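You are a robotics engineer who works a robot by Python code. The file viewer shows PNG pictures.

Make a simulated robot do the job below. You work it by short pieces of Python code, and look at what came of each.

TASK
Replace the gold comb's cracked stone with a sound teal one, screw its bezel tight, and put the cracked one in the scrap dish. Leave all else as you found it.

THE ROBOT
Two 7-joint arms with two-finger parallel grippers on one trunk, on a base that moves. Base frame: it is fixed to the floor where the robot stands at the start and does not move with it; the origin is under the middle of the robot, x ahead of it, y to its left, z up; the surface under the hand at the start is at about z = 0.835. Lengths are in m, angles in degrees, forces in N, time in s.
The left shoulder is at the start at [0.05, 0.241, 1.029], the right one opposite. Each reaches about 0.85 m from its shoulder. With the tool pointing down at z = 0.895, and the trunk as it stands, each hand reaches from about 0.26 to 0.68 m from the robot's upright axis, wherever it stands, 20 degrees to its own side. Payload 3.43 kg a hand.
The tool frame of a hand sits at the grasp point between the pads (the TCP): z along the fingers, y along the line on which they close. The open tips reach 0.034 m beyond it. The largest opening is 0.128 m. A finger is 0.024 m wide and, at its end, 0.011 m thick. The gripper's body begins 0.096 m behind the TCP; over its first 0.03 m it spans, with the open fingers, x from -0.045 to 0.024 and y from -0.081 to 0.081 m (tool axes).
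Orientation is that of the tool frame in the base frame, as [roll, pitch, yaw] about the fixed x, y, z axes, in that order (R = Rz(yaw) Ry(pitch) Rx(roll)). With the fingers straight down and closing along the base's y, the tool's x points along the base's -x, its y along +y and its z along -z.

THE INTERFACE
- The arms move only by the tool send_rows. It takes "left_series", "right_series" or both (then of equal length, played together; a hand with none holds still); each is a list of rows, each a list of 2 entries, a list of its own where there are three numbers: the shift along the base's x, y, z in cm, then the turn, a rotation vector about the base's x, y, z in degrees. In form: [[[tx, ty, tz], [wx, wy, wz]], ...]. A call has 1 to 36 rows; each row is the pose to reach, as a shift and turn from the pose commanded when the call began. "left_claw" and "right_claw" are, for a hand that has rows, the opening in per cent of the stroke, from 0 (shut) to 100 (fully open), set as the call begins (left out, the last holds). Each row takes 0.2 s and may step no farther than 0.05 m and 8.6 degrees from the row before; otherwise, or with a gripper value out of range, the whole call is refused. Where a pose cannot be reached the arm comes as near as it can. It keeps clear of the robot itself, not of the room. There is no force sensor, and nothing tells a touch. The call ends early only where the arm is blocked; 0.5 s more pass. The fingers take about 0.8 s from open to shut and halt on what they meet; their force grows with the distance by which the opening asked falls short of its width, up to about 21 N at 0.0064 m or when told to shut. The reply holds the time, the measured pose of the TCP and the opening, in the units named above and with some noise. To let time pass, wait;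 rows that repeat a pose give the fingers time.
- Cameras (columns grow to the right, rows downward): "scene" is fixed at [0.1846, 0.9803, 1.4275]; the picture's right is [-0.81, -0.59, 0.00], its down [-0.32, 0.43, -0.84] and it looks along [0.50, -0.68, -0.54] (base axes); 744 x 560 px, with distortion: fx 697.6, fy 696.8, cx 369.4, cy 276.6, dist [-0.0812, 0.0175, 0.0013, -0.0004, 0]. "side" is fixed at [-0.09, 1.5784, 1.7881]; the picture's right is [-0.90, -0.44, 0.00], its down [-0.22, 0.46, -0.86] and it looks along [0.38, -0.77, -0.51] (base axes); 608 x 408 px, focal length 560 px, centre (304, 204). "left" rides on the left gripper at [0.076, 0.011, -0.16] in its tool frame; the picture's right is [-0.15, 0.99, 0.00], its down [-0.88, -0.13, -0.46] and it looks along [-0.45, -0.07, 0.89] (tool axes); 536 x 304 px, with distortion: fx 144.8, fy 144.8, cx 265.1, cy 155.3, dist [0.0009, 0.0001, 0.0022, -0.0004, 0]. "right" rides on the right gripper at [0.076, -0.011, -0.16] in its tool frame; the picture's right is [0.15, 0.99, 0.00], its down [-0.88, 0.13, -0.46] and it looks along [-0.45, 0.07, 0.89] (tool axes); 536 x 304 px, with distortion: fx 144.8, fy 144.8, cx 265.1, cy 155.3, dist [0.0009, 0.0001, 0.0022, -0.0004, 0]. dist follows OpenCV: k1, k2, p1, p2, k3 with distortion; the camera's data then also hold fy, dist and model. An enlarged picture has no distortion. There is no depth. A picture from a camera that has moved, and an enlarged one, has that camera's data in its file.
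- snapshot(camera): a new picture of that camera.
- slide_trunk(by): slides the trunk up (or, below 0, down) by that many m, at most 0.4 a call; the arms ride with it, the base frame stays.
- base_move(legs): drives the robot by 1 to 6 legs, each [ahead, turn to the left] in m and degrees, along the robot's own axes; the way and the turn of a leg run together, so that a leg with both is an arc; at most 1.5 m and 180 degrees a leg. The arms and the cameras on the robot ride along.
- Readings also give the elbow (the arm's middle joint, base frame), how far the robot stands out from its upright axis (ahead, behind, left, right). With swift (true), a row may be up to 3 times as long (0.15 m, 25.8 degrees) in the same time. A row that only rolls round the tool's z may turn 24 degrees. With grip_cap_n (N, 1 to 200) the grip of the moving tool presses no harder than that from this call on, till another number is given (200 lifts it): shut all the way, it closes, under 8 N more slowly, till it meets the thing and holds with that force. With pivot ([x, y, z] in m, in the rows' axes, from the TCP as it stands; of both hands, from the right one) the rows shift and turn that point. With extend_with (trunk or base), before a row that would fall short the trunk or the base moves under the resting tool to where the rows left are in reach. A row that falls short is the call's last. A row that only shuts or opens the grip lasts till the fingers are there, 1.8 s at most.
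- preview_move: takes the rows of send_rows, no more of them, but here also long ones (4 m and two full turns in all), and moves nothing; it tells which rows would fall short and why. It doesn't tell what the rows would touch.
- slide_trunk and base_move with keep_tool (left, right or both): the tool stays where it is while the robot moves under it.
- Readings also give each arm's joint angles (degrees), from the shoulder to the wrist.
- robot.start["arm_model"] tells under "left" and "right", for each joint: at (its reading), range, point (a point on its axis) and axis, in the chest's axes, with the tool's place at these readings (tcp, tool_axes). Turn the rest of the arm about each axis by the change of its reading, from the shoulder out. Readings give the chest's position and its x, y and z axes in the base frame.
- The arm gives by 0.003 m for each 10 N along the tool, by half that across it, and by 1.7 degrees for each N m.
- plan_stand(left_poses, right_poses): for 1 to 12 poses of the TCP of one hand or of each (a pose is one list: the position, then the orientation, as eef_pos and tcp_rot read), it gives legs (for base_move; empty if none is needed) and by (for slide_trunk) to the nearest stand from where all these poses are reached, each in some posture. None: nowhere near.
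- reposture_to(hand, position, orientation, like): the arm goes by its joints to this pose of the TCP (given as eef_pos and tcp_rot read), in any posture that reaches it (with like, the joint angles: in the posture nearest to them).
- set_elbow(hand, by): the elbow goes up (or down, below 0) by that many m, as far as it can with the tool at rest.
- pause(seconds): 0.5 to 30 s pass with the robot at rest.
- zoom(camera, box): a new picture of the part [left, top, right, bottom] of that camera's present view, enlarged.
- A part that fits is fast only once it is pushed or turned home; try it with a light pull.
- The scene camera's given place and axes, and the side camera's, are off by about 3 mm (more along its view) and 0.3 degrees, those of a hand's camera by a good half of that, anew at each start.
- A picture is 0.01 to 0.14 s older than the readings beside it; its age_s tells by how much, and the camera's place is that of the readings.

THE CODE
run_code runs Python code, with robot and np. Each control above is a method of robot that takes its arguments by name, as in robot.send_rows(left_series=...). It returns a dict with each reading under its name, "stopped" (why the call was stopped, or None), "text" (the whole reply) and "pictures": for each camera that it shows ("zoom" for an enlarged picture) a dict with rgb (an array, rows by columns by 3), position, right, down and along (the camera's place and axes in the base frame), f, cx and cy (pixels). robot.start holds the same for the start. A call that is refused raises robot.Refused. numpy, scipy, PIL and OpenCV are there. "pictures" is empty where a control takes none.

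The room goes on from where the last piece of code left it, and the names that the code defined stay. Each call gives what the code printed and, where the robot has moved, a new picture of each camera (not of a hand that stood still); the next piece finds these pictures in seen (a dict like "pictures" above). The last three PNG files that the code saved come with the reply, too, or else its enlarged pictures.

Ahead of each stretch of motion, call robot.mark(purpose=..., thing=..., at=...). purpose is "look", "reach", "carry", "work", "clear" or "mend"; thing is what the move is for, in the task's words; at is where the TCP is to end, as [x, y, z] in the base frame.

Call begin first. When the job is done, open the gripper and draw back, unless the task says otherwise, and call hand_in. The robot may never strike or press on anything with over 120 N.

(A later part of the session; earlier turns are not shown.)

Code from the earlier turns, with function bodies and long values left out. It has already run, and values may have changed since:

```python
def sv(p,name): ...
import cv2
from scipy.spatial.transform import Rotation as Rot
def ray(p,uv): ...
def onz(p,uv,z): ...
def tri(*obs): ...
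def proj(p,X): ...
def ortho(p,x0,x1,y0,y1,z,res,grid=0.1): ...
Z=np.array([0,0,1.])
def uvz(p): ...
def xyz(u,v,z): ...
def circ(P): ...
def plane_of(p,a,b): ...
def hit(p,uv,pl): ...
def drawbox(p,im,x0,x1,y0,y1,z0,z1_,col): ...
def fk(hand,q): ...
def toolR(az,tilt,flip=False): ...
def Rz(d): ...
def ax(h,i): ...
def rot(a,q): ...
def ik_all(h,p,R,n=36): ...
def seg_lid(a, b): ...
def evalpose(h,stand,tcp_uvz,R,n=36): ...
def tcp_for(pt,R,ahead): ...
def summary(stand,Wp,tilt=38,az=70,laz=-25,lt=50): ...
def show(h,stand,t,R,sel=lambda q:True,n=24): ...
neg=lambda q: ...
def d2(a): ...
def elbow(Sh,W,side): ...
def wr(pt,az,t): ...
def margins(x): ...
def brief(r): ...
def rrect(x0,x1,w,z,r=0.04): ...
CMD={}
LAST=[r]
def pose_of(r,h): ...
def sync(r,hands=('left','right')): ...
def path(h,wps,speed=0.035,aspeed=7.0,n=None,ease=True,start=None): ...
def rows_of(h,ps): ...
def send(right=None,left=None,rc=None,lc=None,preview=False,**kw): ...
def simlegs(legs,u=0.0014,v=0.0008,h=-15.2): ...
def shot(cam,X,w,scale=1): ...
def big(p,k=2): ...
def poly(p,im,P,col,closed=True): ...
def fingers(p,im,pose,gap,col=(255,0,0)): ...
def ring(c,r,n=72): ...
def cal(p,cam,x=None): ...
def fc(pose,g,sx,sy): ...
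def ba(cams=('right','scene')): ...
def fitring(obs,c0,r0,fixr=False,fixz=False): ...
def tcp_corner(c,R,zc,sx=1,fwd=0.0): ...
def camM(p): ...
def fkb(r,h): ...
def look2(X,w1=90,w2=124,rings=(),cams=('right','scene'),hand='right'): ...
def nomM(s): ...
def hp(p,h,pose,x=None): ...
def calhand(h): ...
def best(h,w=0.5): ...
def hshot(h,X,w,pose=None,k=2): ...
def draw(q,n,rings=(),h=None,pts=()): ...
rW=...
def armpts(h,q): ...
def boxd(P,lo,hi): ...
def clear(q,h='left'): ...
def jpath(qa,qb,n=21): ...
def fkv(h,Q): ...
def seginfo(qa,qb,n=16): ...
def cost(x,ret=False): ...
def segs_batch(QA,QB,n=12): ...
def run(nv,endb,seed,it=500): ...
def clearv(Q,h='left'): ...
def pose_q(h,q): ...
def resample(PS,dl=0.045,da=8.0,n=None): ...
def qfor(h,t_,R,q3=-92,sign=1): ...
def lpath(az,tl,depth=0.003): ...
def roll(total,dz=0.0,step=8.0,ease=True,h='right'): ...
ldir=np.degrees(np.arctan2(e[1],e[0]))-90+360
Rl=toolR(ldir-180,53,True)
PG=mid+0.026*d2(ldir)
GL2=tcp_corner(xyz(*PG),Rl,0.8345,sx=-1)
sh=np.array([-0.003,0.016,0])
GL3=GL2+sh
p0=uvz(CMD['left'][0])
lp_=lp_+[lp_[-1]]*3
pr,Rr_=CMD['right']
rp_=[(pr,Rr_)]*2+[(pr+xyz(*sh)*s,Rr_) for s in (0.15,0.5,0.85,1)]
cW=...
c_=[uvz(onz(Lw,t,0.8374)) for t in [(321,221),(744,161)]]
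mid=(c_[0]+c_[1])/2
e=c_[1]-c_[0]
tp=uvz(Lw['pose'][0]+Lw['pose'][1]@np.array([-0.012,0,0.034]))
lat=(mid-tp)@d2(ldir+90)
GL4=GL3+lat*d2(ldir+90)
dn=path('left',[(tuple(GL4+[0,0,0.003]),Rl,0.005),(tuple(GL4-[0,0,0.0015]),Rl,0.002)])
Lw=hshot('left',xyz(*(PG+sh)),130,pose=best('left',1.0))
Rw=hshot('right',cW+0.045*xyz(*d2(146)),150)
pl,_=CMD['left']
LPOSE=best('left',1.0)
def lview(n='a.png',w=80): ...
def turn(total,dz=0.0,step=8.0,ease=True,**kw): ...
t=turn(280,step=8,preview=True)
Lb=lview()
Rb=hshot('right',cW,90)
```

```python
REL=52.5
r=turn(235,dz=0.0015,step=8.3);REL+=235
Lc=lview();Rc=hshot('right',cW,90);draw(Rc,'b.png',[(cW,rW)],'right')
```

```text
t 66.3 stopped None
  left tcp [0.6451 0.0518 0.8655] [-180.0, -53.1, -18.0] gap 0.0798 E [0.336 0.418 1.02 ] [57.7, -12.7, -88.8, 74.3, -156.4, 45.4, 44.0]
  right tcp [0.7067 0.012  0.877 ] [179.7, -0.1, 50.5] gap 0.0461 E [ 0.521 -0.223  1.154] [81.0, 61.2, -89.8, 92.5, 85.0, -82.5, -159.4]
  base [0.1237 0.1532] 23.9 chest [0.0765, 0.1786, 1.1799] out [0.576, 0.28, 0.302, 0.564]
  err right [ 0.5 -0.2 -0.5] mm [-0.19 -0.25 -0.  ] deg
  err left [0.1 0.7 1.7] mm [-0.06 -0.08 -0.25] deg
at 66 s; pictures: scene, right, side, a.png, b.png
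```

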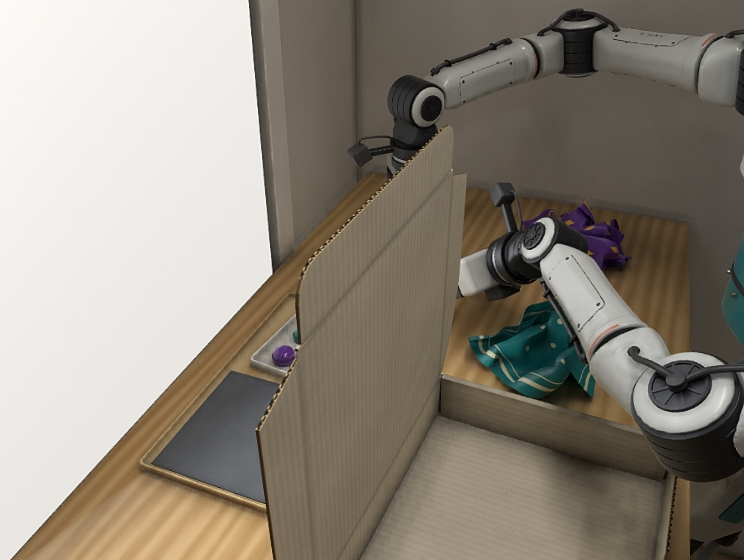

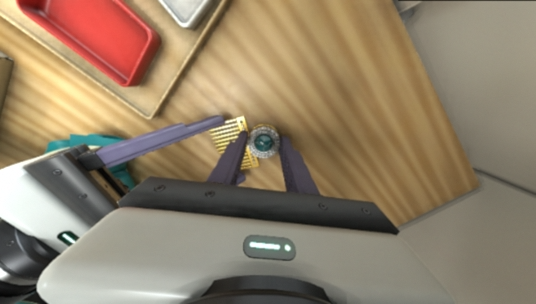

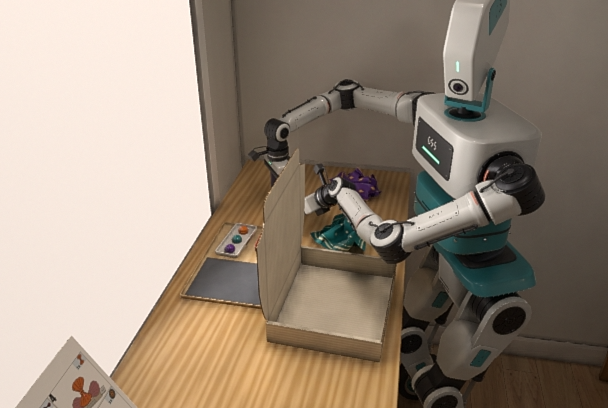

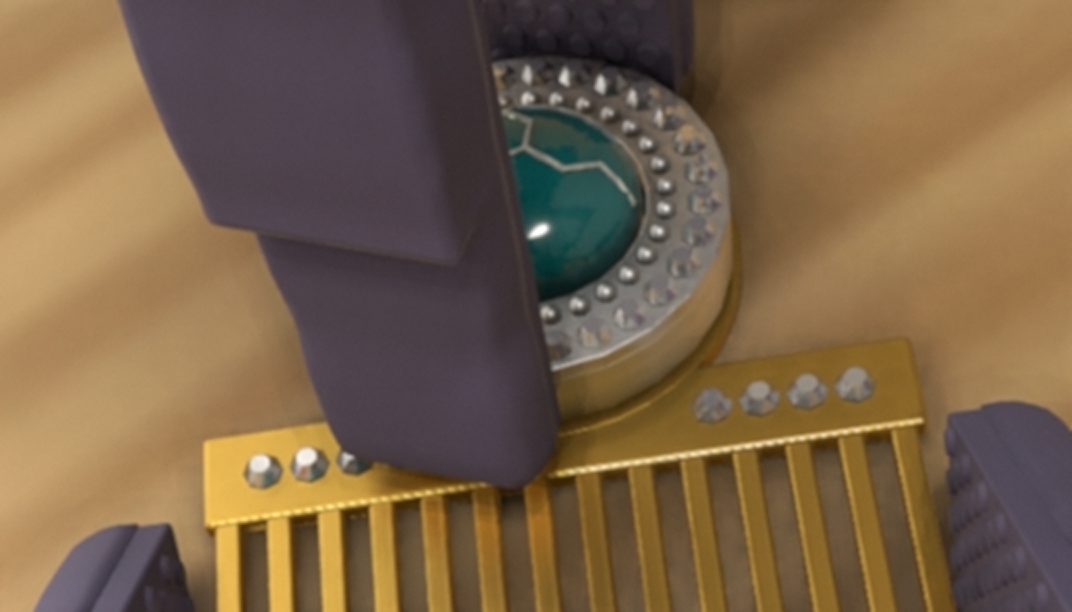

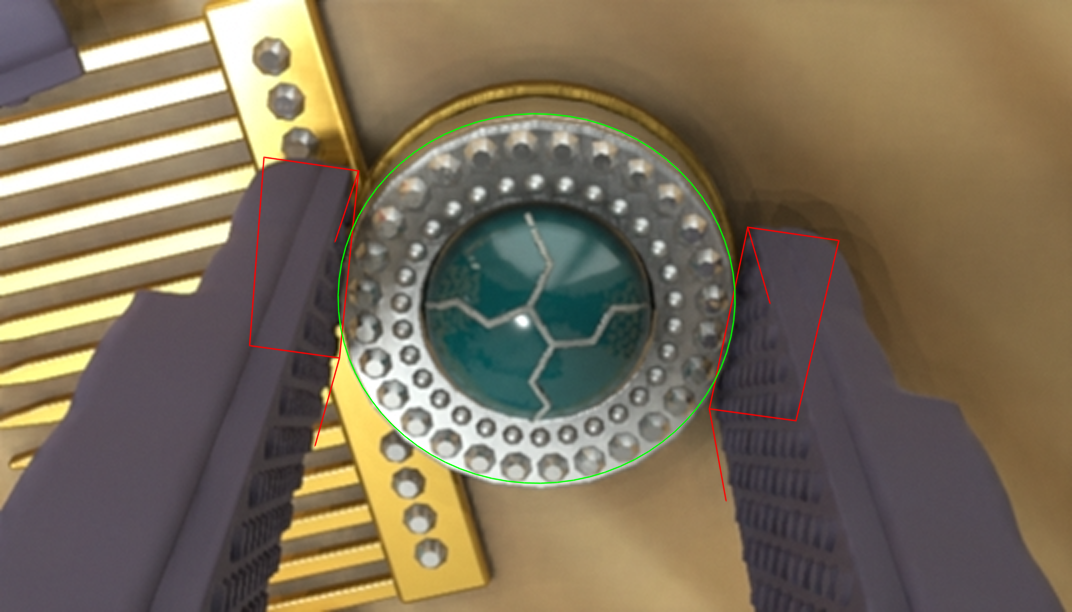

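```python
p0,R0_=CMD['right'];P_END1=(p0.copy(),R0_.copy())
r=send(right=[(p0+0.001*Z,R0_),(p0+0.002*Z,R0_)])
Ld=lview();Rd=hshot('right',cW,90);draw(Rd,'b.png',[(cW,rW)],'right')
def shift(a,b,box):
    x0,y0,x1,y1=box;A=cv2.cvtColor(a['rgb'],cv2.COLOR_RGB2GRAY).astype('f4');B=cv2.cvtColor(b['rgb'],cv2.COLOR_RGB2GRAY).astype('f4')
    m=40;T_=A[y0:y1,x0:x1];xa,ya=max(x0-m,0),max(y0-m,0);Rm=cv2.matchTemplate(B[ya:y1+m,xa:x1+m],T_,cv2.TM_CCOEFF_NORMED);_,mx,_,l=cv2.minMaxLoc(Rm)
    return l[0]+xa-x0,l[1]+ya-y0,round(mx,2)
print('bezel',shift(Lc,Ld,(640,120,735,300)),'bar',shift(Lc,Ld,(690,350,920,440)))
```

```text
t 66.9 stopped None
  left tcp [0.6449 0.0515 0.8657] [-180.0, -53.2, -17.9] gap 0.0798 E [0.336 0.418 1.02 ] [57.7, -12.7, -88.8, 74.4, -156.5, 45.5, 44.0]
  right tcp [0.7064 0.0119 0.8775] [179.6, -0.1, 50.7] gap 0.0461 E [ 0.521 -0.223  1.154] [81.1, 61.2, -89.8, 92.7, 84.9, -82.7, -159.4]
  base [0.1237 0.1532] 23.9 chest [0.0766, 0.1786, 1.1799] out [0.576, 0.28, 0.302, 0.564]
  err right [ 0.2 -0.3 -2. ] mm [-0.27 -0.31  0.2 ] deg
bezel (0, -2, 0.98) bar (0, -1, 0.98)
at 67 s; pictures: scene, side, a.png, b.png
```

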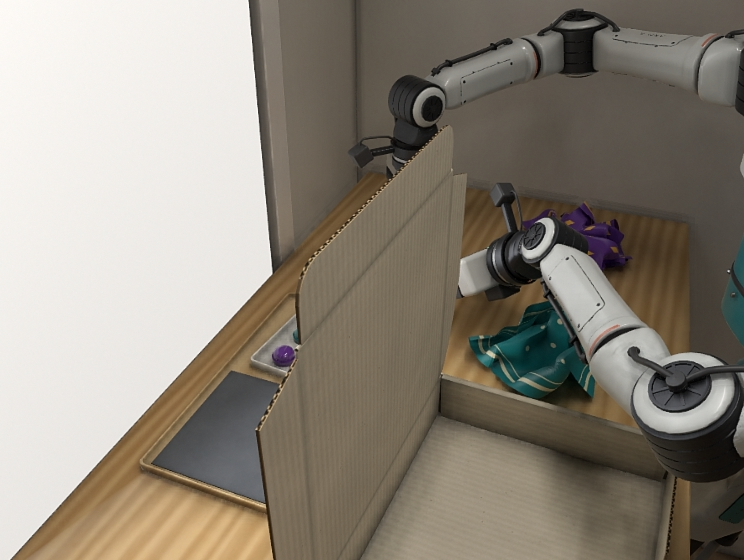

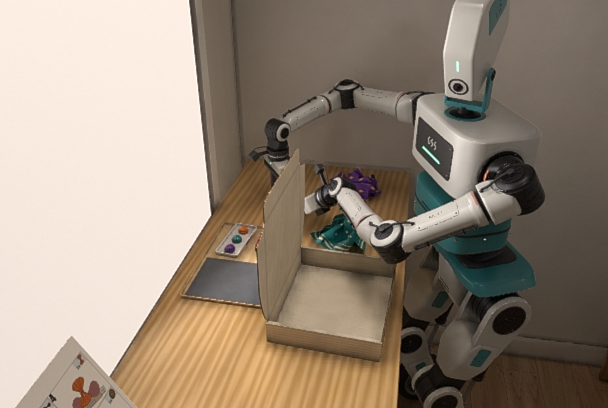

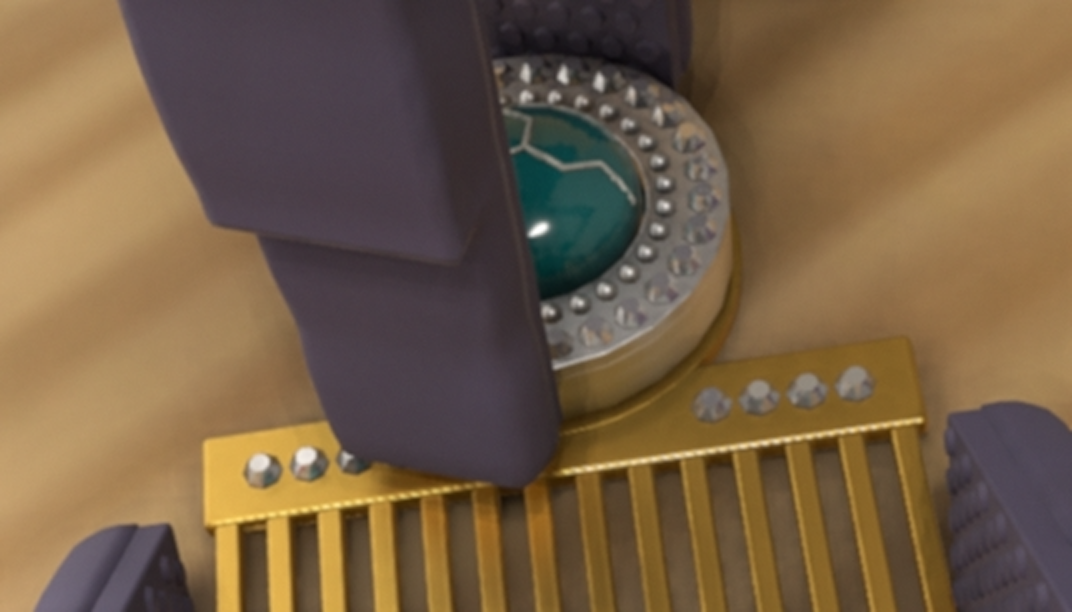

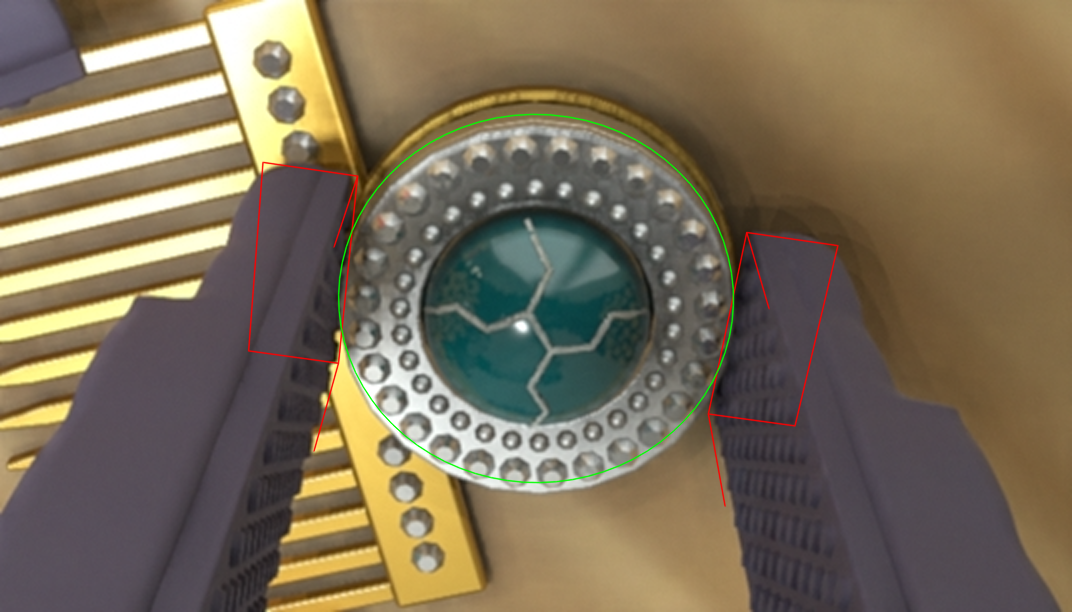

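```python
p0,R0_=P_END1
r=send(right=[(p0-0.0005*Z,R0_)],rc=44)
r=turn(-315,step=23)
r=send(right=[CMD['right']],rc=0)
Le=lview('c.png')
r=turn(90,dz=0.0016,step=8.3);REL+=90
Lf=lview();Rf2=hshot('right',cW,90);draw(Rf2,'b.png',[(cW,rW)],'right')
```

```text
t 67.7 stopped None
  left tcp [0.6451 0.0516 0.8655] [-179.9, -53.1, -17.9] gap 0.0798 E [0.336 0.418 1.02 ] [57.7, -12.8, -88.8, 74.2, -156.3, 45.4, 44.0]
  right tcp [0.7075 0.0116 0.8773] [179.9, -0.2, 50.7] gap 0.056 E [ 0.521 -0.223  1.154] [80.9, 61.2, -89.7, 92.5, 85.2, -82.4, -159.6]
  base [0.1237 0.1532] 23.9 chest [0.0763, 0.1787, 1.18] out [0.576, 0.28, 0.302, 0.564]
  err right [ 1.4 -0.6  0.3] mm [ 0.03 -0.22  0.2 ] deg
t 71.2 stopped None
  left tcp [0.6453 0.0513 0.8655] [-179.8, -53.2, -18.0] gap 0.0798 E [0.336 0.413 1.022] [57.4, -12.8, -89.0, 74.0, -156.7, 45.0, 44.1]
  right tcp [0.7067 0.0129 0.8774] [-179.9, 0.1, 95.4] gap 0.056 E [ 0.52  -0.223  1.147] [77.2, 61.1, -85.1, 92.4, 83.5, -84.0, 155.4]
  base [0.1237 0.1532] 23.9 chest [0.0766, 0.178, 1.1816] out [0.546, 0.28, 0.302, 0.565]
  err right [0.5 0.7 0.4] mm [-0.08  0.12 -0.1 ] deg
  err left [0.3 0.3 1.7] mm [-0.01 -0.23 -0.09] deg
t 72.3 stopped None
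  left tcp [0.6448 0.0512 0.8655] [-179.8, -53.1, -18.0] gap 0.0798 E [0.336 0.413 1.022] [57.4, -12.8, -89.0, 74.0, -156.7, 45.0, 44.0]
  right tcp [0.707  0.0124 0.8778] [179.9, -0.4, 95.4] gap 0.046 E [ 0.523 -0.221  1.145] [77.1, 61.3, -84.9, 92.6, 83.6, -83.7, 155.3]
  base [0.1237 0.1532] 23.9 chest [0.0766, 0.178, 1.1816] out [0.545, 0.28, 0.302, 0.566]
  err right [0.8 0.2 0.8] mm [ 0.38 -0.17 -0.1 ] deg
t 75.1 stopped None
  left tcp [0.6453 0.0508 0.8667] [-180.0, -53.3, -17.6] gap 0.0798 E [0.335 0.416 1.021] [57.4, -12.8, -88.8, 74.0, -157.0, 45.4, 44.4]
  right tcp [0.7071 0.0123 0.8781] [-179.9, -0.1, -174.3] gap 0.046 E [ 0.522 -0.22   1.146] [77.8, 61.0, -85.5, 92.3, 84.0, -84.2, 65.0]
  base [0.1237 0.1532] 23.9 chest [0.0765, 0.179, 1.1798] out [0.535, 0.28, 0.302, 0.565]
  err right [ 0.9  0.1 -0.5] mm [-0.08  0.12  0.2 ] deg
  err left [ 0.4 -0.3  2.9] mm [-0.16 -0.25  0.15] deg
at 75 s; pictures: scene, right, side, c.png, a.png, b.png
```

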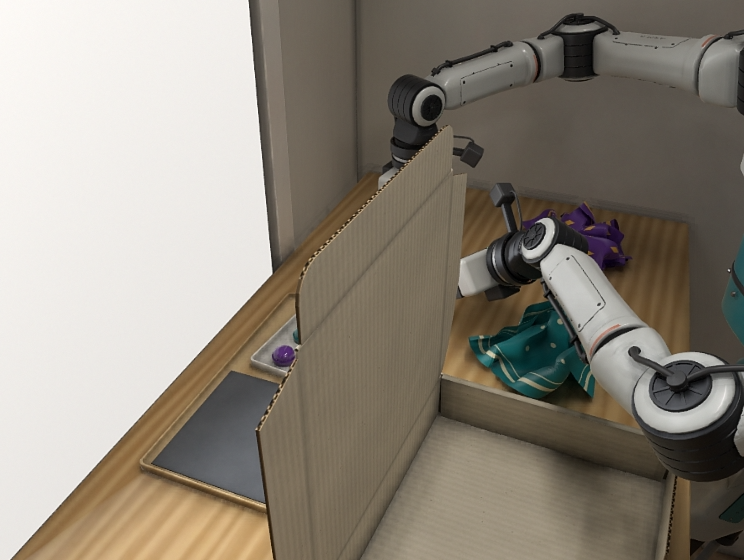

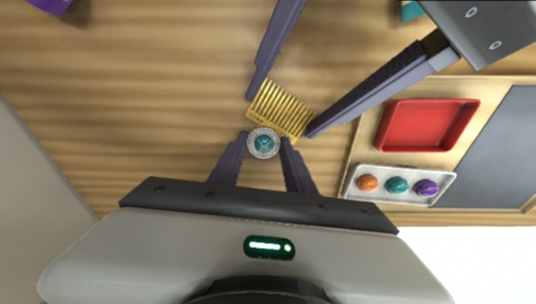

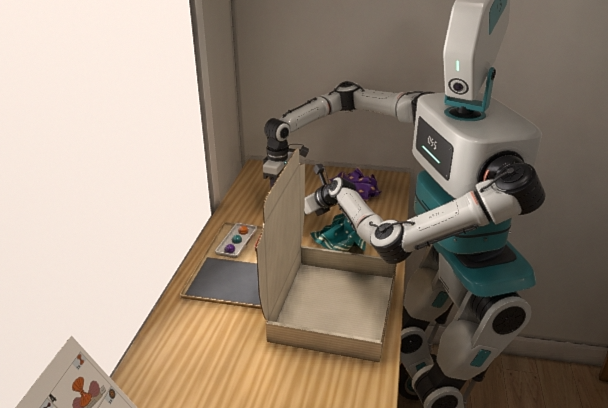

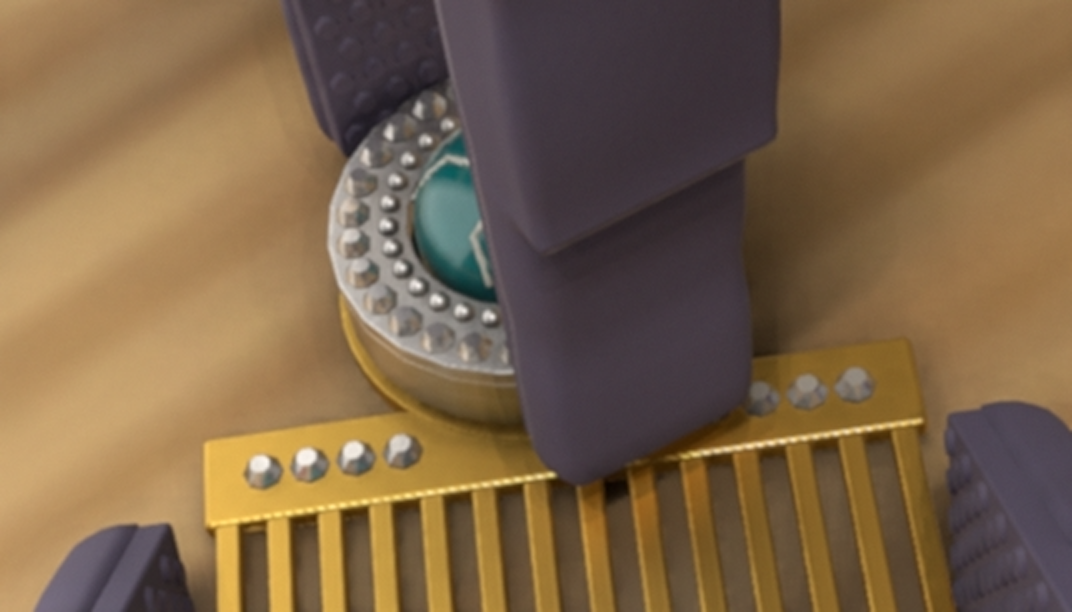

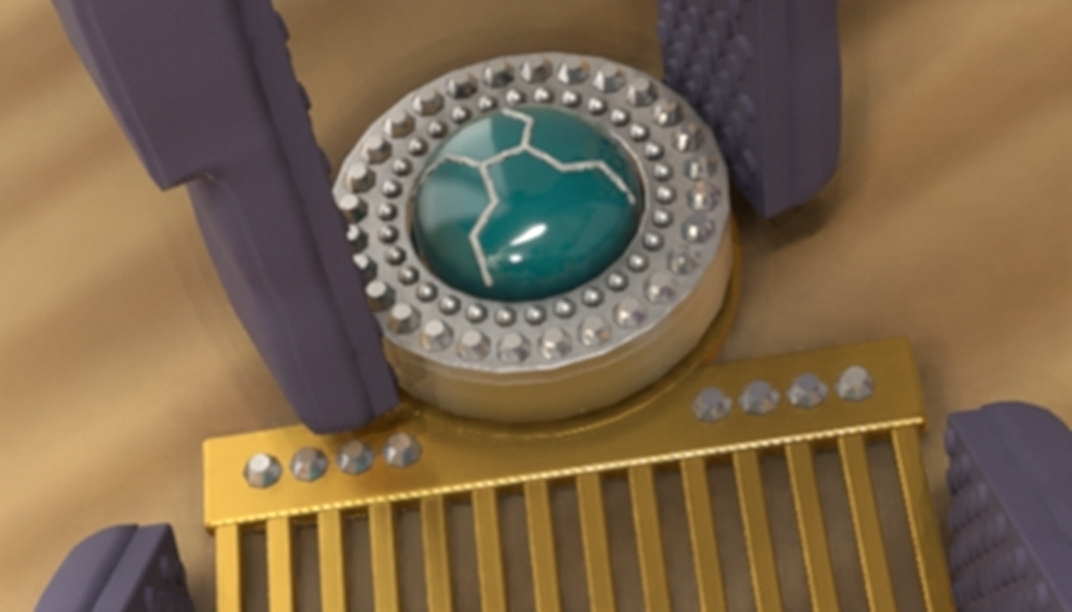

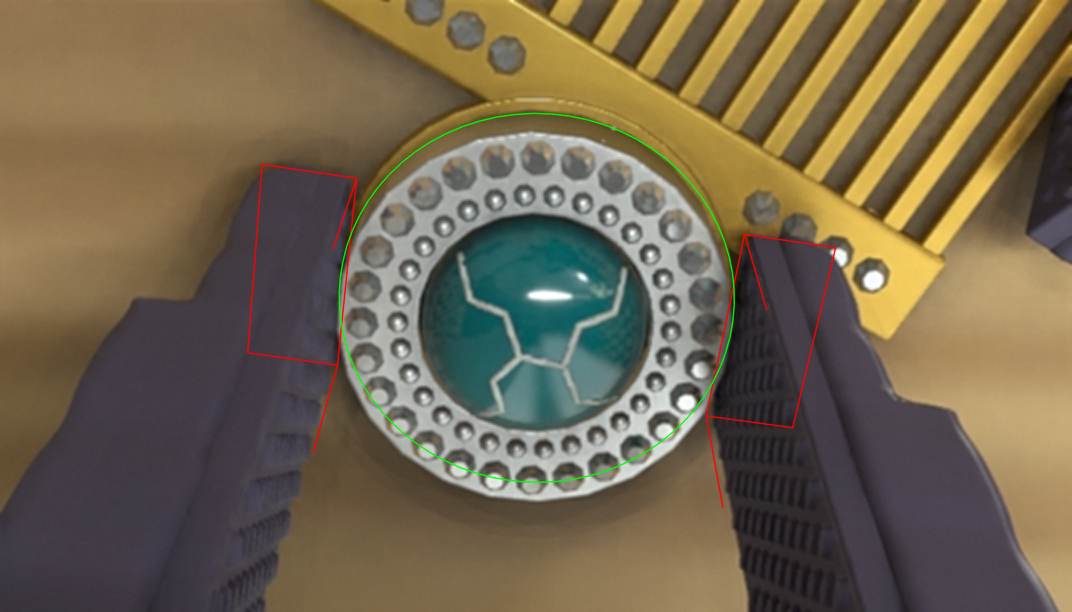

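```python
r=turn(90,dz=0.0005,step=8.3);REL+=90
Lg2=lview();Rg2=hshot('right',cW,90);draw(Rg2,'b.png',[(cW,rW)],'right')
print('bar',shift(Lb,Lg2,(200,420,420,530)),'stone',shift(Lb,Lg2,(440,130,560,200)))
```

```text
t 77.8 stopped None
  left tcp [0.6456 0.0513 0.8649] [-179.9, -53.2, -17.7] gap 0.0798 E [0.335 0.413 1.017] [57.9, -12.6, -88.6, 74.8, -156.5, 46.1, 44.3]
  right tcp [0.7058 0.0115 0.8779] [-179.7, -0.3, -84.4] gap 0.046 E [ 0.521 -0.221  1.152] [81.4, 61.4, -89.5, 93.0, 85.0, -83.3, -24.3]
  base [0.1237 0.1532] 23.9 chest [0.0776, 0.1779, 1.1763] out [0.545, 0.28, 0.302, 0.565]
  err right [-0.3 -0.7 -1.2] mm [-0.35 -0.24  0.1 ] deg
  err left [0.6 0.3 1.1] mm [-0.06 -0.2   0.13] deg
bar (-1, -2, 0.77) stone (40, -40, 0.47)
at 78 s; pictures: scene, right, side, a.png, b.png
```

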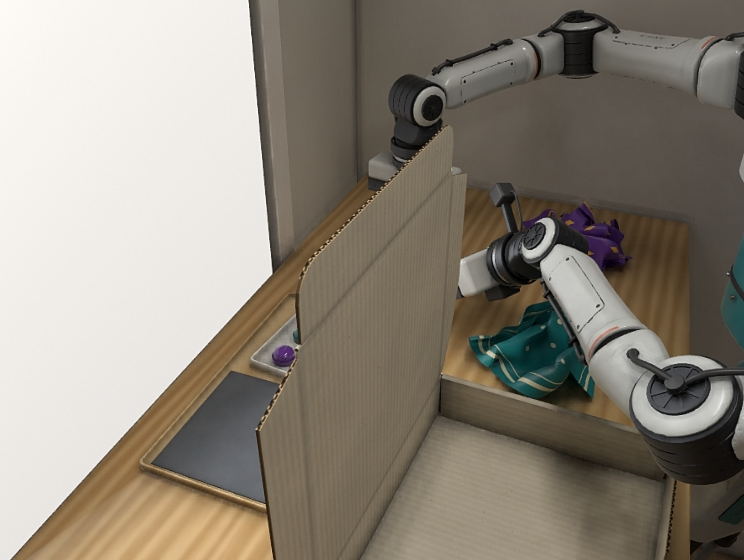

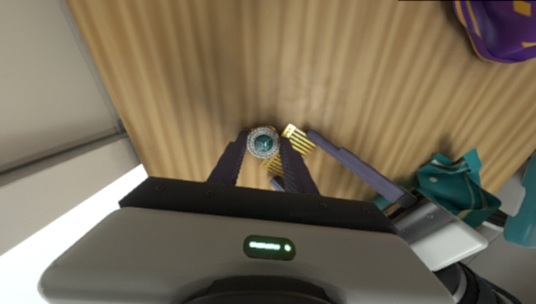

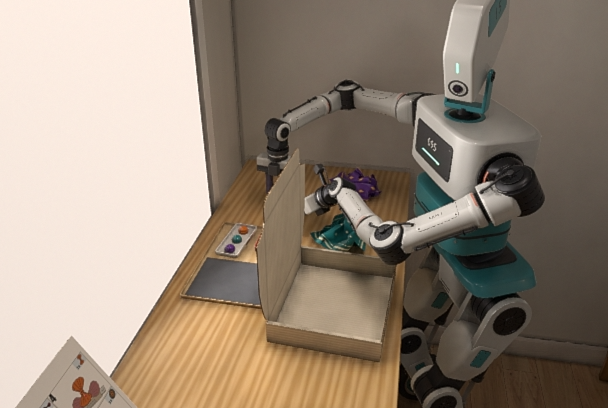

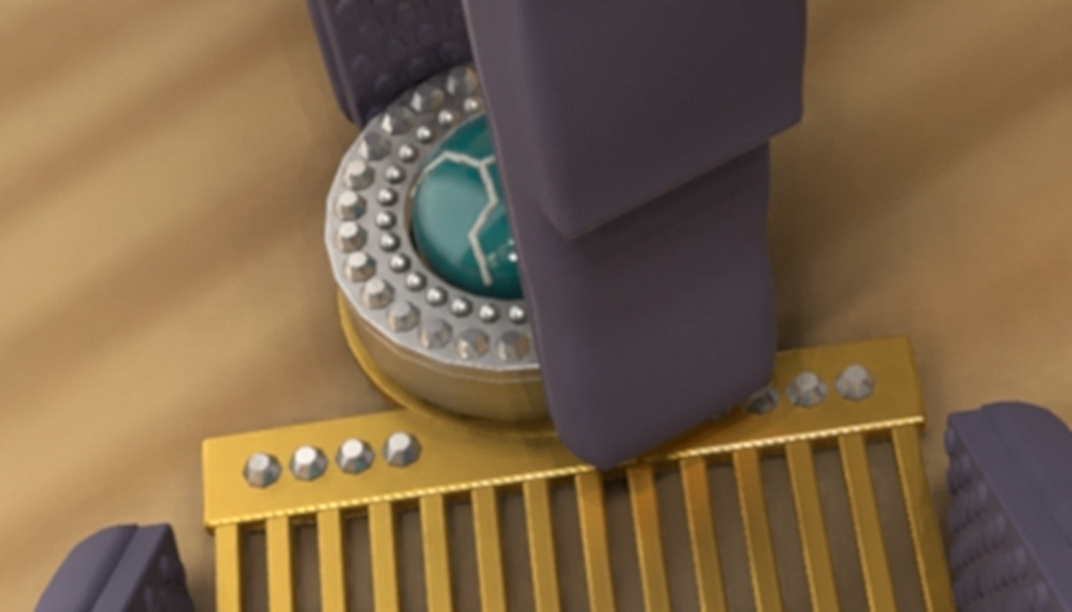

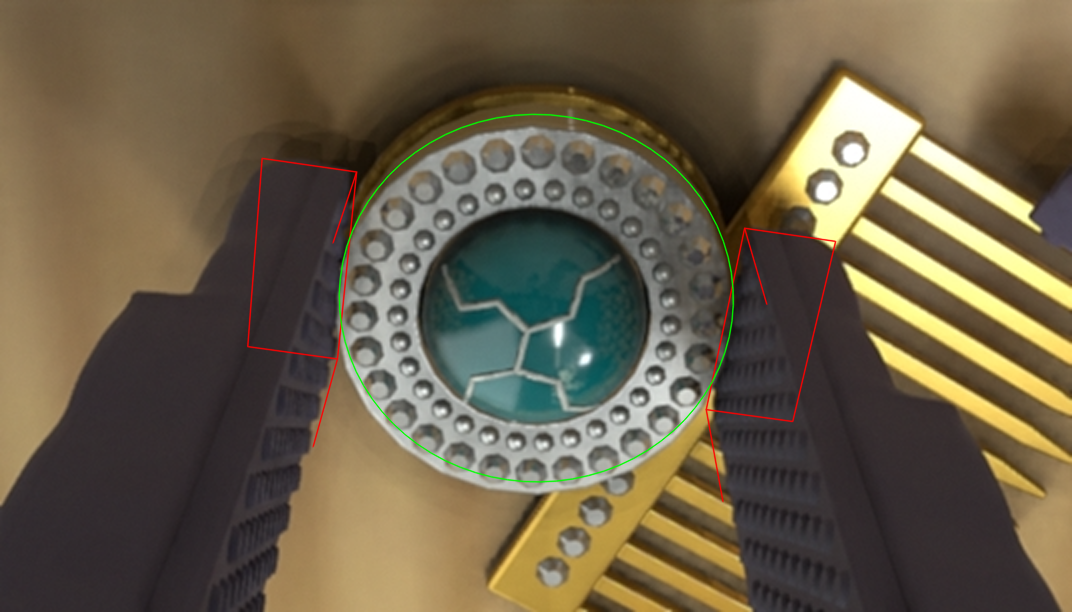

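```python
r=turn(90,dz=0.0004,step=8.3);REL+=90
Lh=lview();Rh=hshot('right',cW,90);draw(Rh,'b.png',[(cW,rW)],'right')
print('bar',shift(Lb,Lh,(690,350,920,440)),'stone',shift(Lb,Lh,(440,130,560,200)))
```

```text
t 80.6 stopped None
  left tcp [0.6458 0.0524 0.8646] [-179.9, -53.1, -17.9] gap 0.0799 E [0.336 0.415 1.022] [57.6, -12.6, -88.9, 74.4, -156.5, 45.5, 44.1]
  right tcp [0.7077 0.0112 0.879 ] [179.6, -0.3, 5.6] gap 0.0461 E [ 0.521 -0.221  1.152] [79.8, 61.0, -88.0, 92.5, 84.3, -83.6, -114.4]
  base [0.1237 0.1532] 23.9 chest [0.0764, 0.1785, 1.1821] out [0.572, 0.28, 0.302, 0.564]
  err right [ 1.5 -1.  -0.5] mm [-0.45 -0.23  0.1 ] deg
  err left [0.8 1.4 0.8] mm [-0.   -0.12 -0.07] deg
bar (-1, -4, 0.96) stone (-3, -5, 0.94)
at 81 s; pictures: scene, right, side, a.png, b.png
```

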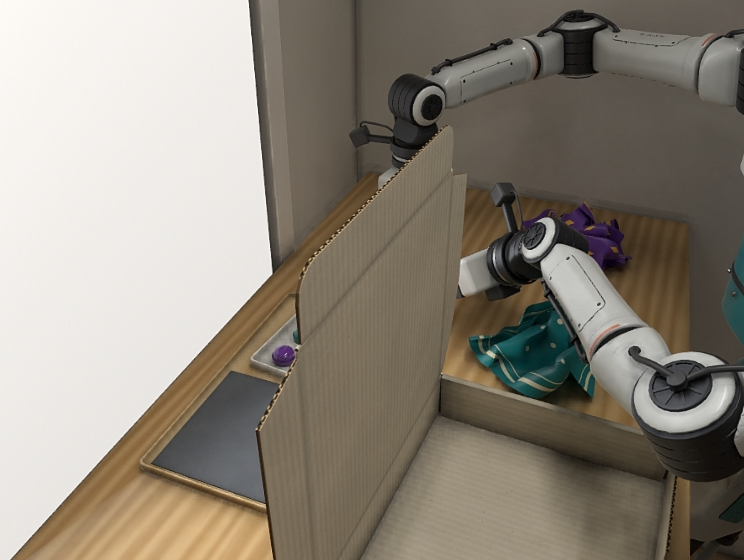

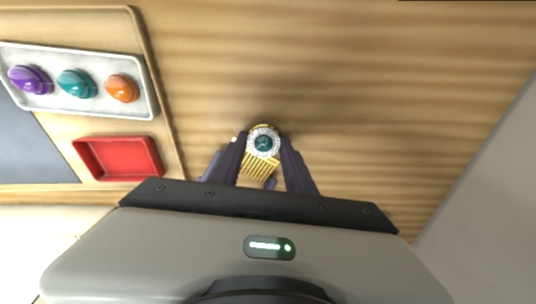

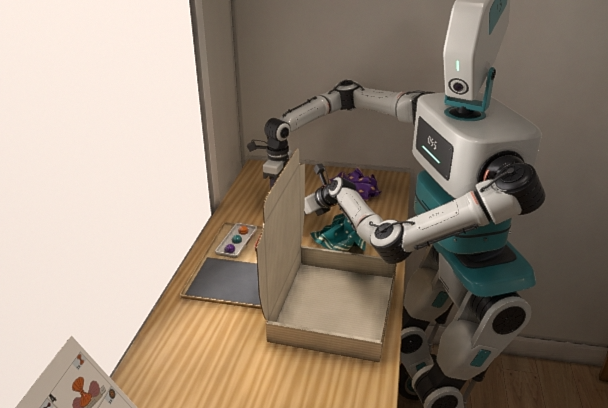

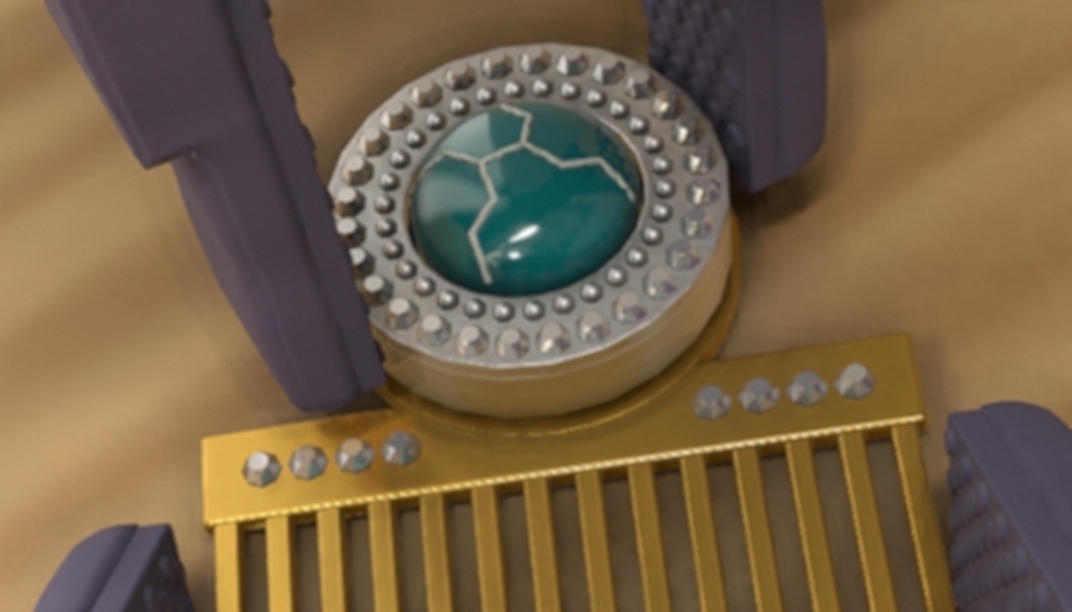

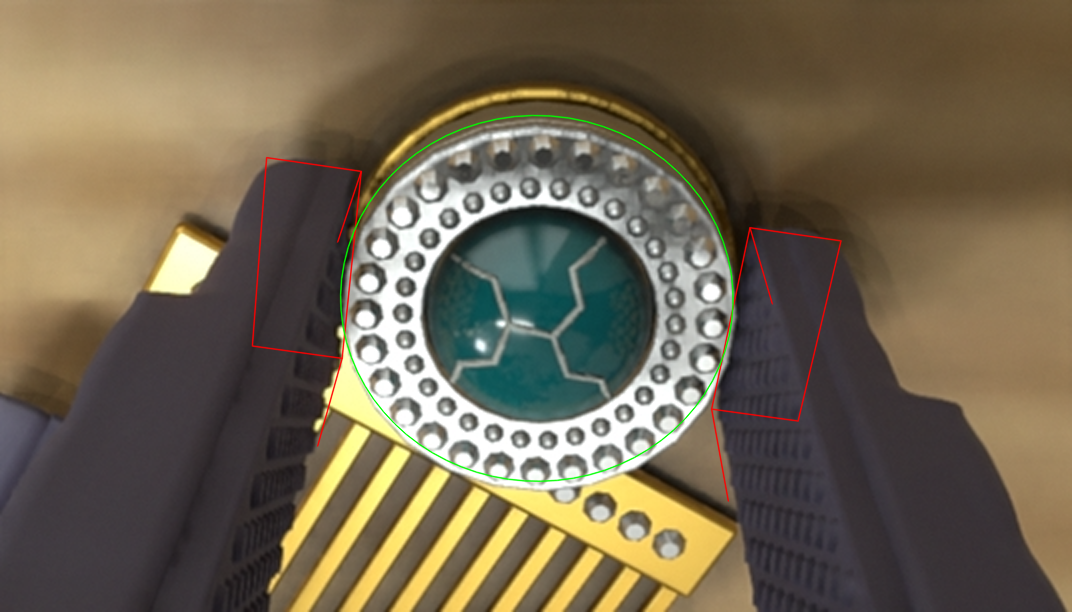

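```python
r=turn(48,dz=0.0,step=8.3);REL+=48
Li=lview();Ri=hshot('right',cW,90);draw(Ri,'b.png',[(cW,rW)],'right')
print('bar',shift(Lb,Li,(690,350,920,440)),'stone',shift(Lb,Li,(520,130,620,200)),REL)
```

```text
t 82.4 stopped None
  left tcp [0.6457 0.0519 0.8644] [-180.0, -53.0, -17.8] gap 0.0799 E [0.335 0.415 1.019] [58.0, -12.6, -88.7, 74.8, -156.0, 46.0, 44.0]
  right tcp [0.7079 0.0132 0.879 ] [179.7, 0.0, 53.9] gap 0.0461 E [ 0.523 -0.221  1.153] [82.4, 61.2, -90.8, 92.6, 85.8, -82.8, -162.7]
  base [0.1237 0.1532] 23.9 chest [0.0771, 0.1793, 1.1772] out [0.575, 0.28, 0.302, 0.564]
  err right [ 1.7  1.  -0.5] mm [-0.24 -0.19  0.4 ] deg
  err left [0.7 0.9 0.6] mm [ 0.    0.   -0.05] deg
bar (-1, -2, 0.92) stone (-1, -3, 0.82) 605.5
at 82 s; pictures: scene, right, side, a.png, b.png
```

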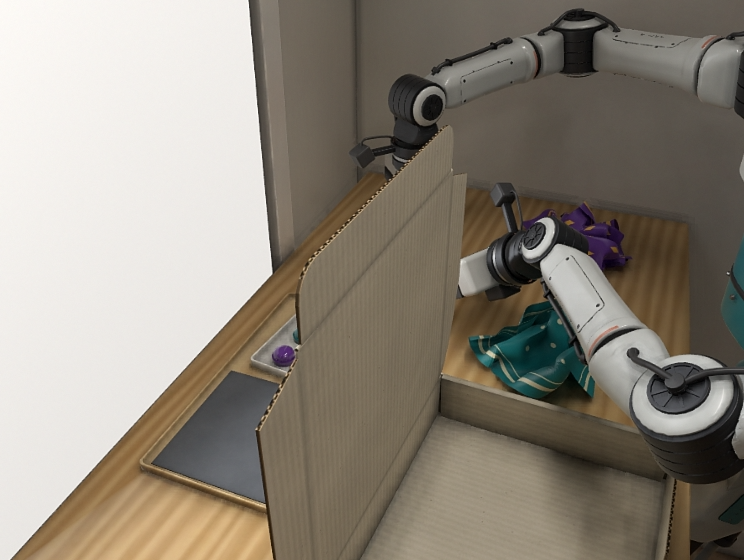

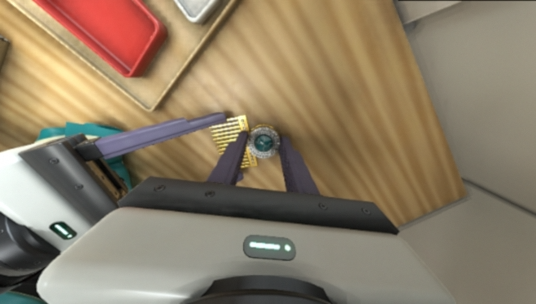

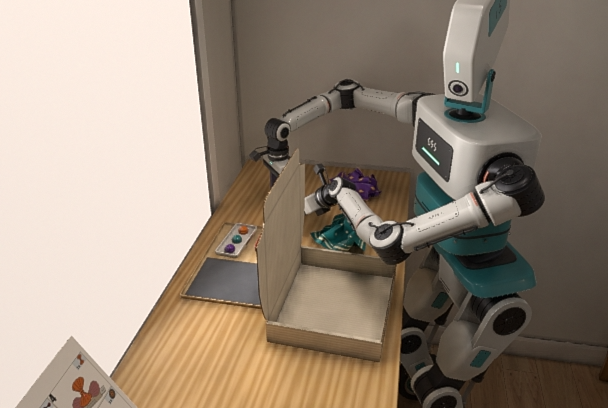

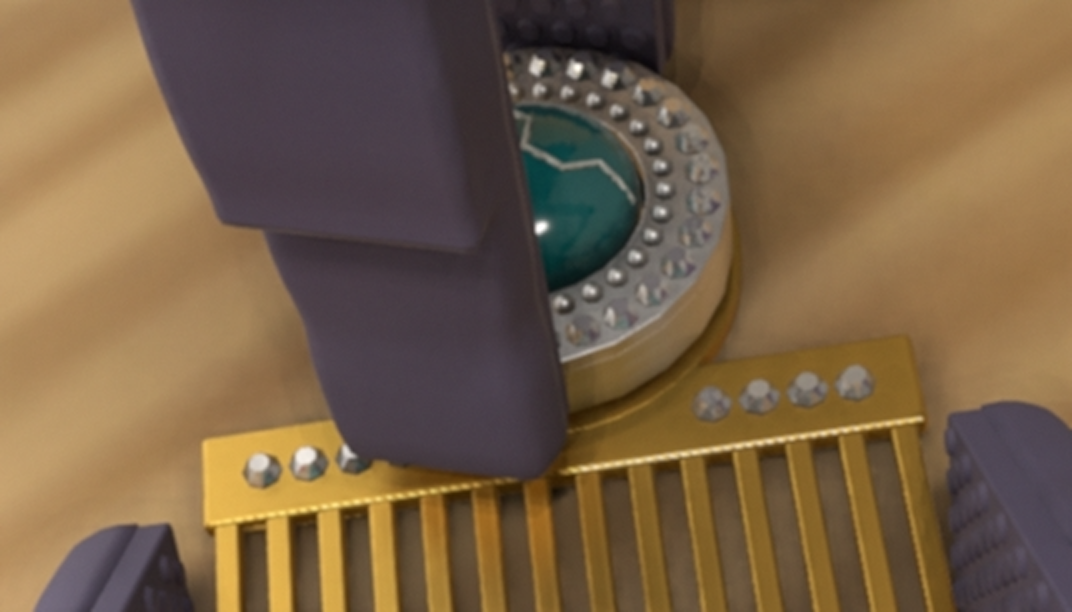

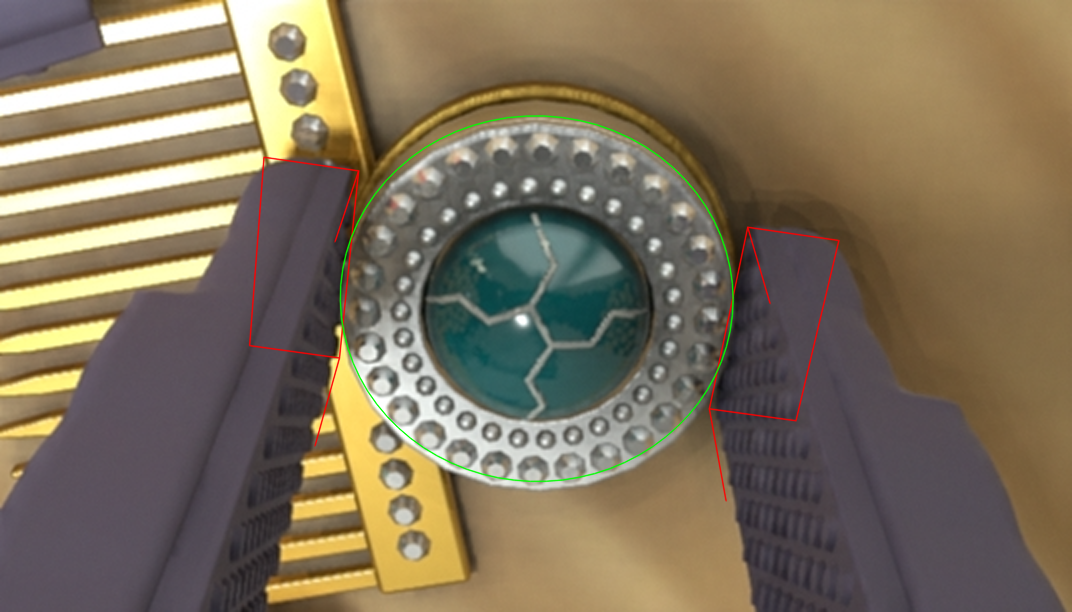

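```python
p0,R0_=CMD['right'];P_END2=(p0.copy(),R0_.copy())
r=send(right=[(p0+0.0008*Z,R0_),(p0+0.0016*Z,R0_)])
Lj=lview()
print('bezel',shift(Li,Lj,(640,120,735,300)),'bar',shift(Li,Lj,(690,350,920,440)),'stone',shift(Li,Lj,(535,135,620,200)))
```

```text
t 82.9 stopped None
  left tcp [0.6451 0.0514 0.8655] [-179.7, -53.1, -18.1] gap 0.0799 E [0.336 0.415 1.016] [58.0, -12.6, -88.7, 74.8, -156.2, 45.9, 44.0]
  right tcp [0.7079 0.0128 0.8795] [179.6, 0.0, 53.9] gap 0.0461 E [ 0.523 -0.221  1.153] [82.5, 61.2, -90.8, 92.8, 85.6, -83.0, -162.4]
  base [0.1237 0.1532] 23.9 chest [0.0774, 0.1793, 1.1771] out [0.575, 0.28, 0.302, 0.564]
  err right [ 1.7  0.6 -1.6] mm [-0.31 -0.25  0.4 ] deg
bezel (0, -1, 0.98) bar (-1, 0, 0.99) stone (-1, -1, 0.99)
at 83 s; pictures: scene, side, a.png
```

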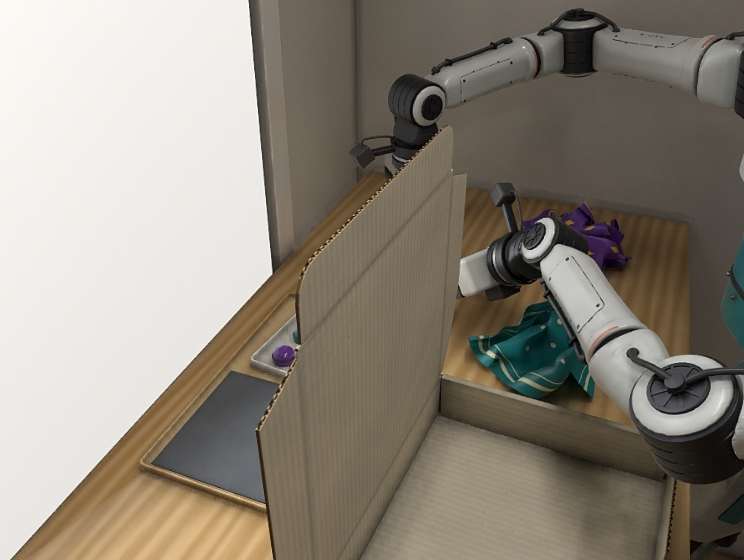

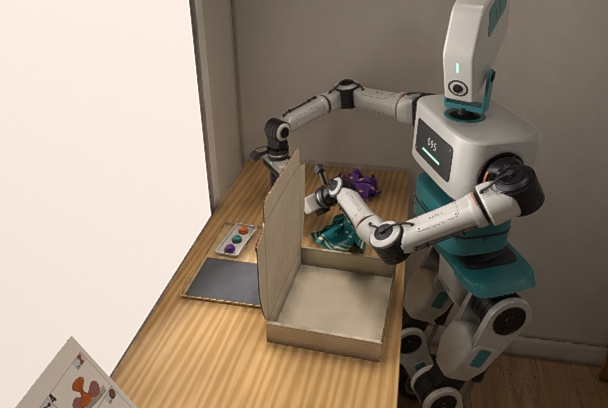

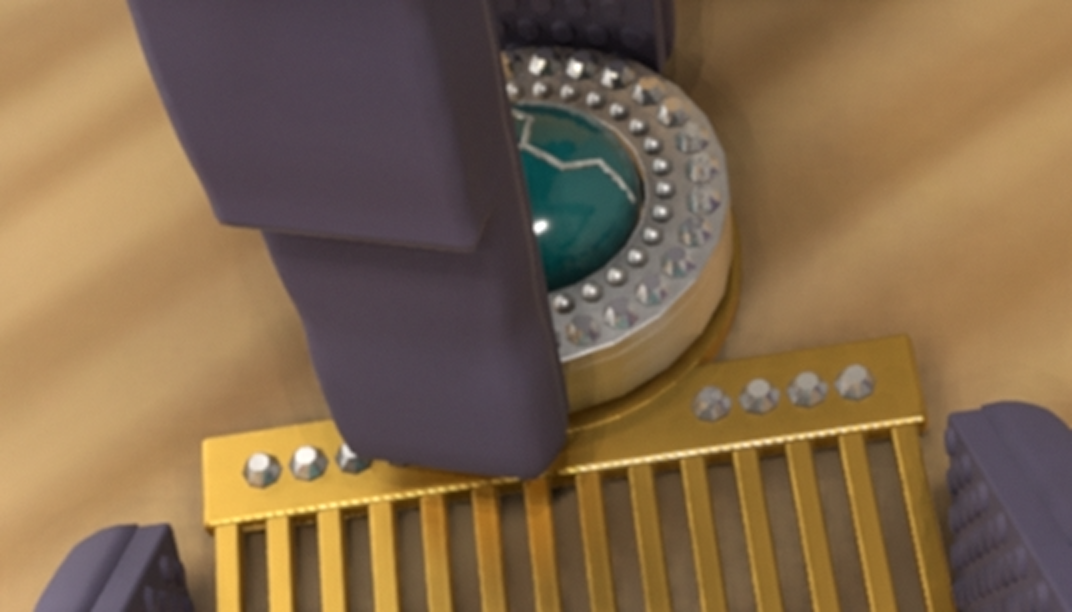

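```python
p0,R0_=P_END2
r=send(right=[(p0-0.0012*Z,R0_)],rc=44)
r=turn(-300,step=23.5)
r=send(right=[CMD['right']],rc=0)
Lk=lview('c.png')
r=turn(135,dz=0.0024,step=8.3);REL+=135
Ll=lview();Rl2=hshot('right',cW,90);draw(Rl2,'b.png',[(cW,rW)],'right')
print('bar',shift(Lb,Ll,(690,350,920,440)),shift(Lb,Ll,(200,420,380,530)),'stone',shift(Lb,Ll,(520,130,620,200)),REL)
```

```text
t 83.6 stopped None
  left tcp [0.645  0.0516 0.8653] [-180.0, -53.0, -17.8] gap 0.0799 E [0.338 0.415 1.019] [58.0, -12.7, -88.7, 74.7, -155.9, 45.8, 43.9]
  right tcp [0.7058 0.0116 0.879 ] [-179.9, -0.2, 53.7] gap 0.0561 E [ 0.522 -0.223  1.153] [82.2, 61.4, -90.7, 92.8, 85.8, -82.6, -162.6]
  base [0.1236 0.1532] 23.9 chest [0.0769, 0.1794, 1.1772] out [0.574, 0.28, 0.302, 0.564]
  err right [-0.4 -0.6  0.7] mm [ 0.2 -0.1  0.2] deg
t 86.9 stopped None
  left tcp [0.6451 0.0515 0.8653] [-180.0, -53.0, -17.8] gap 0.0799 E [0.338 0.415 1.019] [58.0, -12.7, -88.7, 74.7, -155.9, 45.8, 43.9]
  right tcp [0.7059 0.0114 0.8795] [-179.9, -0.3, 113.5] gap 0.0561 E [ 0.521 -0.221  1.146] [79.4, 61.3, -86.7, 92.5, 85.0, -84.1, 137.2]
  base [0.1237 0.1532] 23.9 chest [0.0769, 0.1793, 1.1768] out [0.548, 0.28, 0.302, 0.565]
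  err right [-0.3 -0.8  1.2] mm [0.28 0.14 0.  ] deg
  err left [0.1 0.4 1.5] mm [ 0.    0.   -0.05] deg
t 88.0 stopped None
  left tcp [0.6451 0.0515 0.8653] [-180.0, -53.0, -17.8] gap 0.0799 E [0.338 0.415 1.019] [58.0, -12.7, -88.7, 74.7, -156.0, 45.8, 43.9]
  right tcp [0.7057 0.0116 0.8792] [-180.0, -0.1, 113.5] gap 0.0461 E [ 0.521 -0.221  1.146] [79.4, 61.3, -86.7, 92.7, 84.7, -84.1, 137.5]
  base [0.1237 0.1532] 23.9 chest [0.0769, 0.1794, 1.1769] out [0.547, 0.28, 0.302, 0.565]
  err right [-0.5 -0.6  0.9] mm [0.1  0.01 0.  ] deg
t 92.0 stopped None
  left tcp [0.6458 0.0524 0.8647] [-179.9, -53.2, -17.3] gap 0.0799 E [0.335 0.413 1.02 ] [57.8, -12.7, -88.5, 74.5, -156.7, 46.0, 44.4]
  right tcp [0.7073 0.0109 0.8823] [-179.8, -0.3, -111.4] gap 0.0461 E [ 0.524 -0.219  1.148] [80.3, 61.2, -87.5, 92.6, 84.9, -84.4, 2.3]
  base [0.1237 0.1532] 23.9 chest [0.0771, 0.1793, 1.1773] out [0.532, 0.28, 0.302, 0.565]
  err right [ 1.1 -1.3  1.6] mm [-0.36  0.02  0.1 ] deg
  err left [0.8 1.4 0.9] mm [-0.06 -0.2   0.53] deg
bar (0, -2, 0.92) (-1, -1, 0.72) stone (18, 31, 0.37) 740.5
at 92 s; pictures: scene, right, side, c.png, a.png, b.png
```

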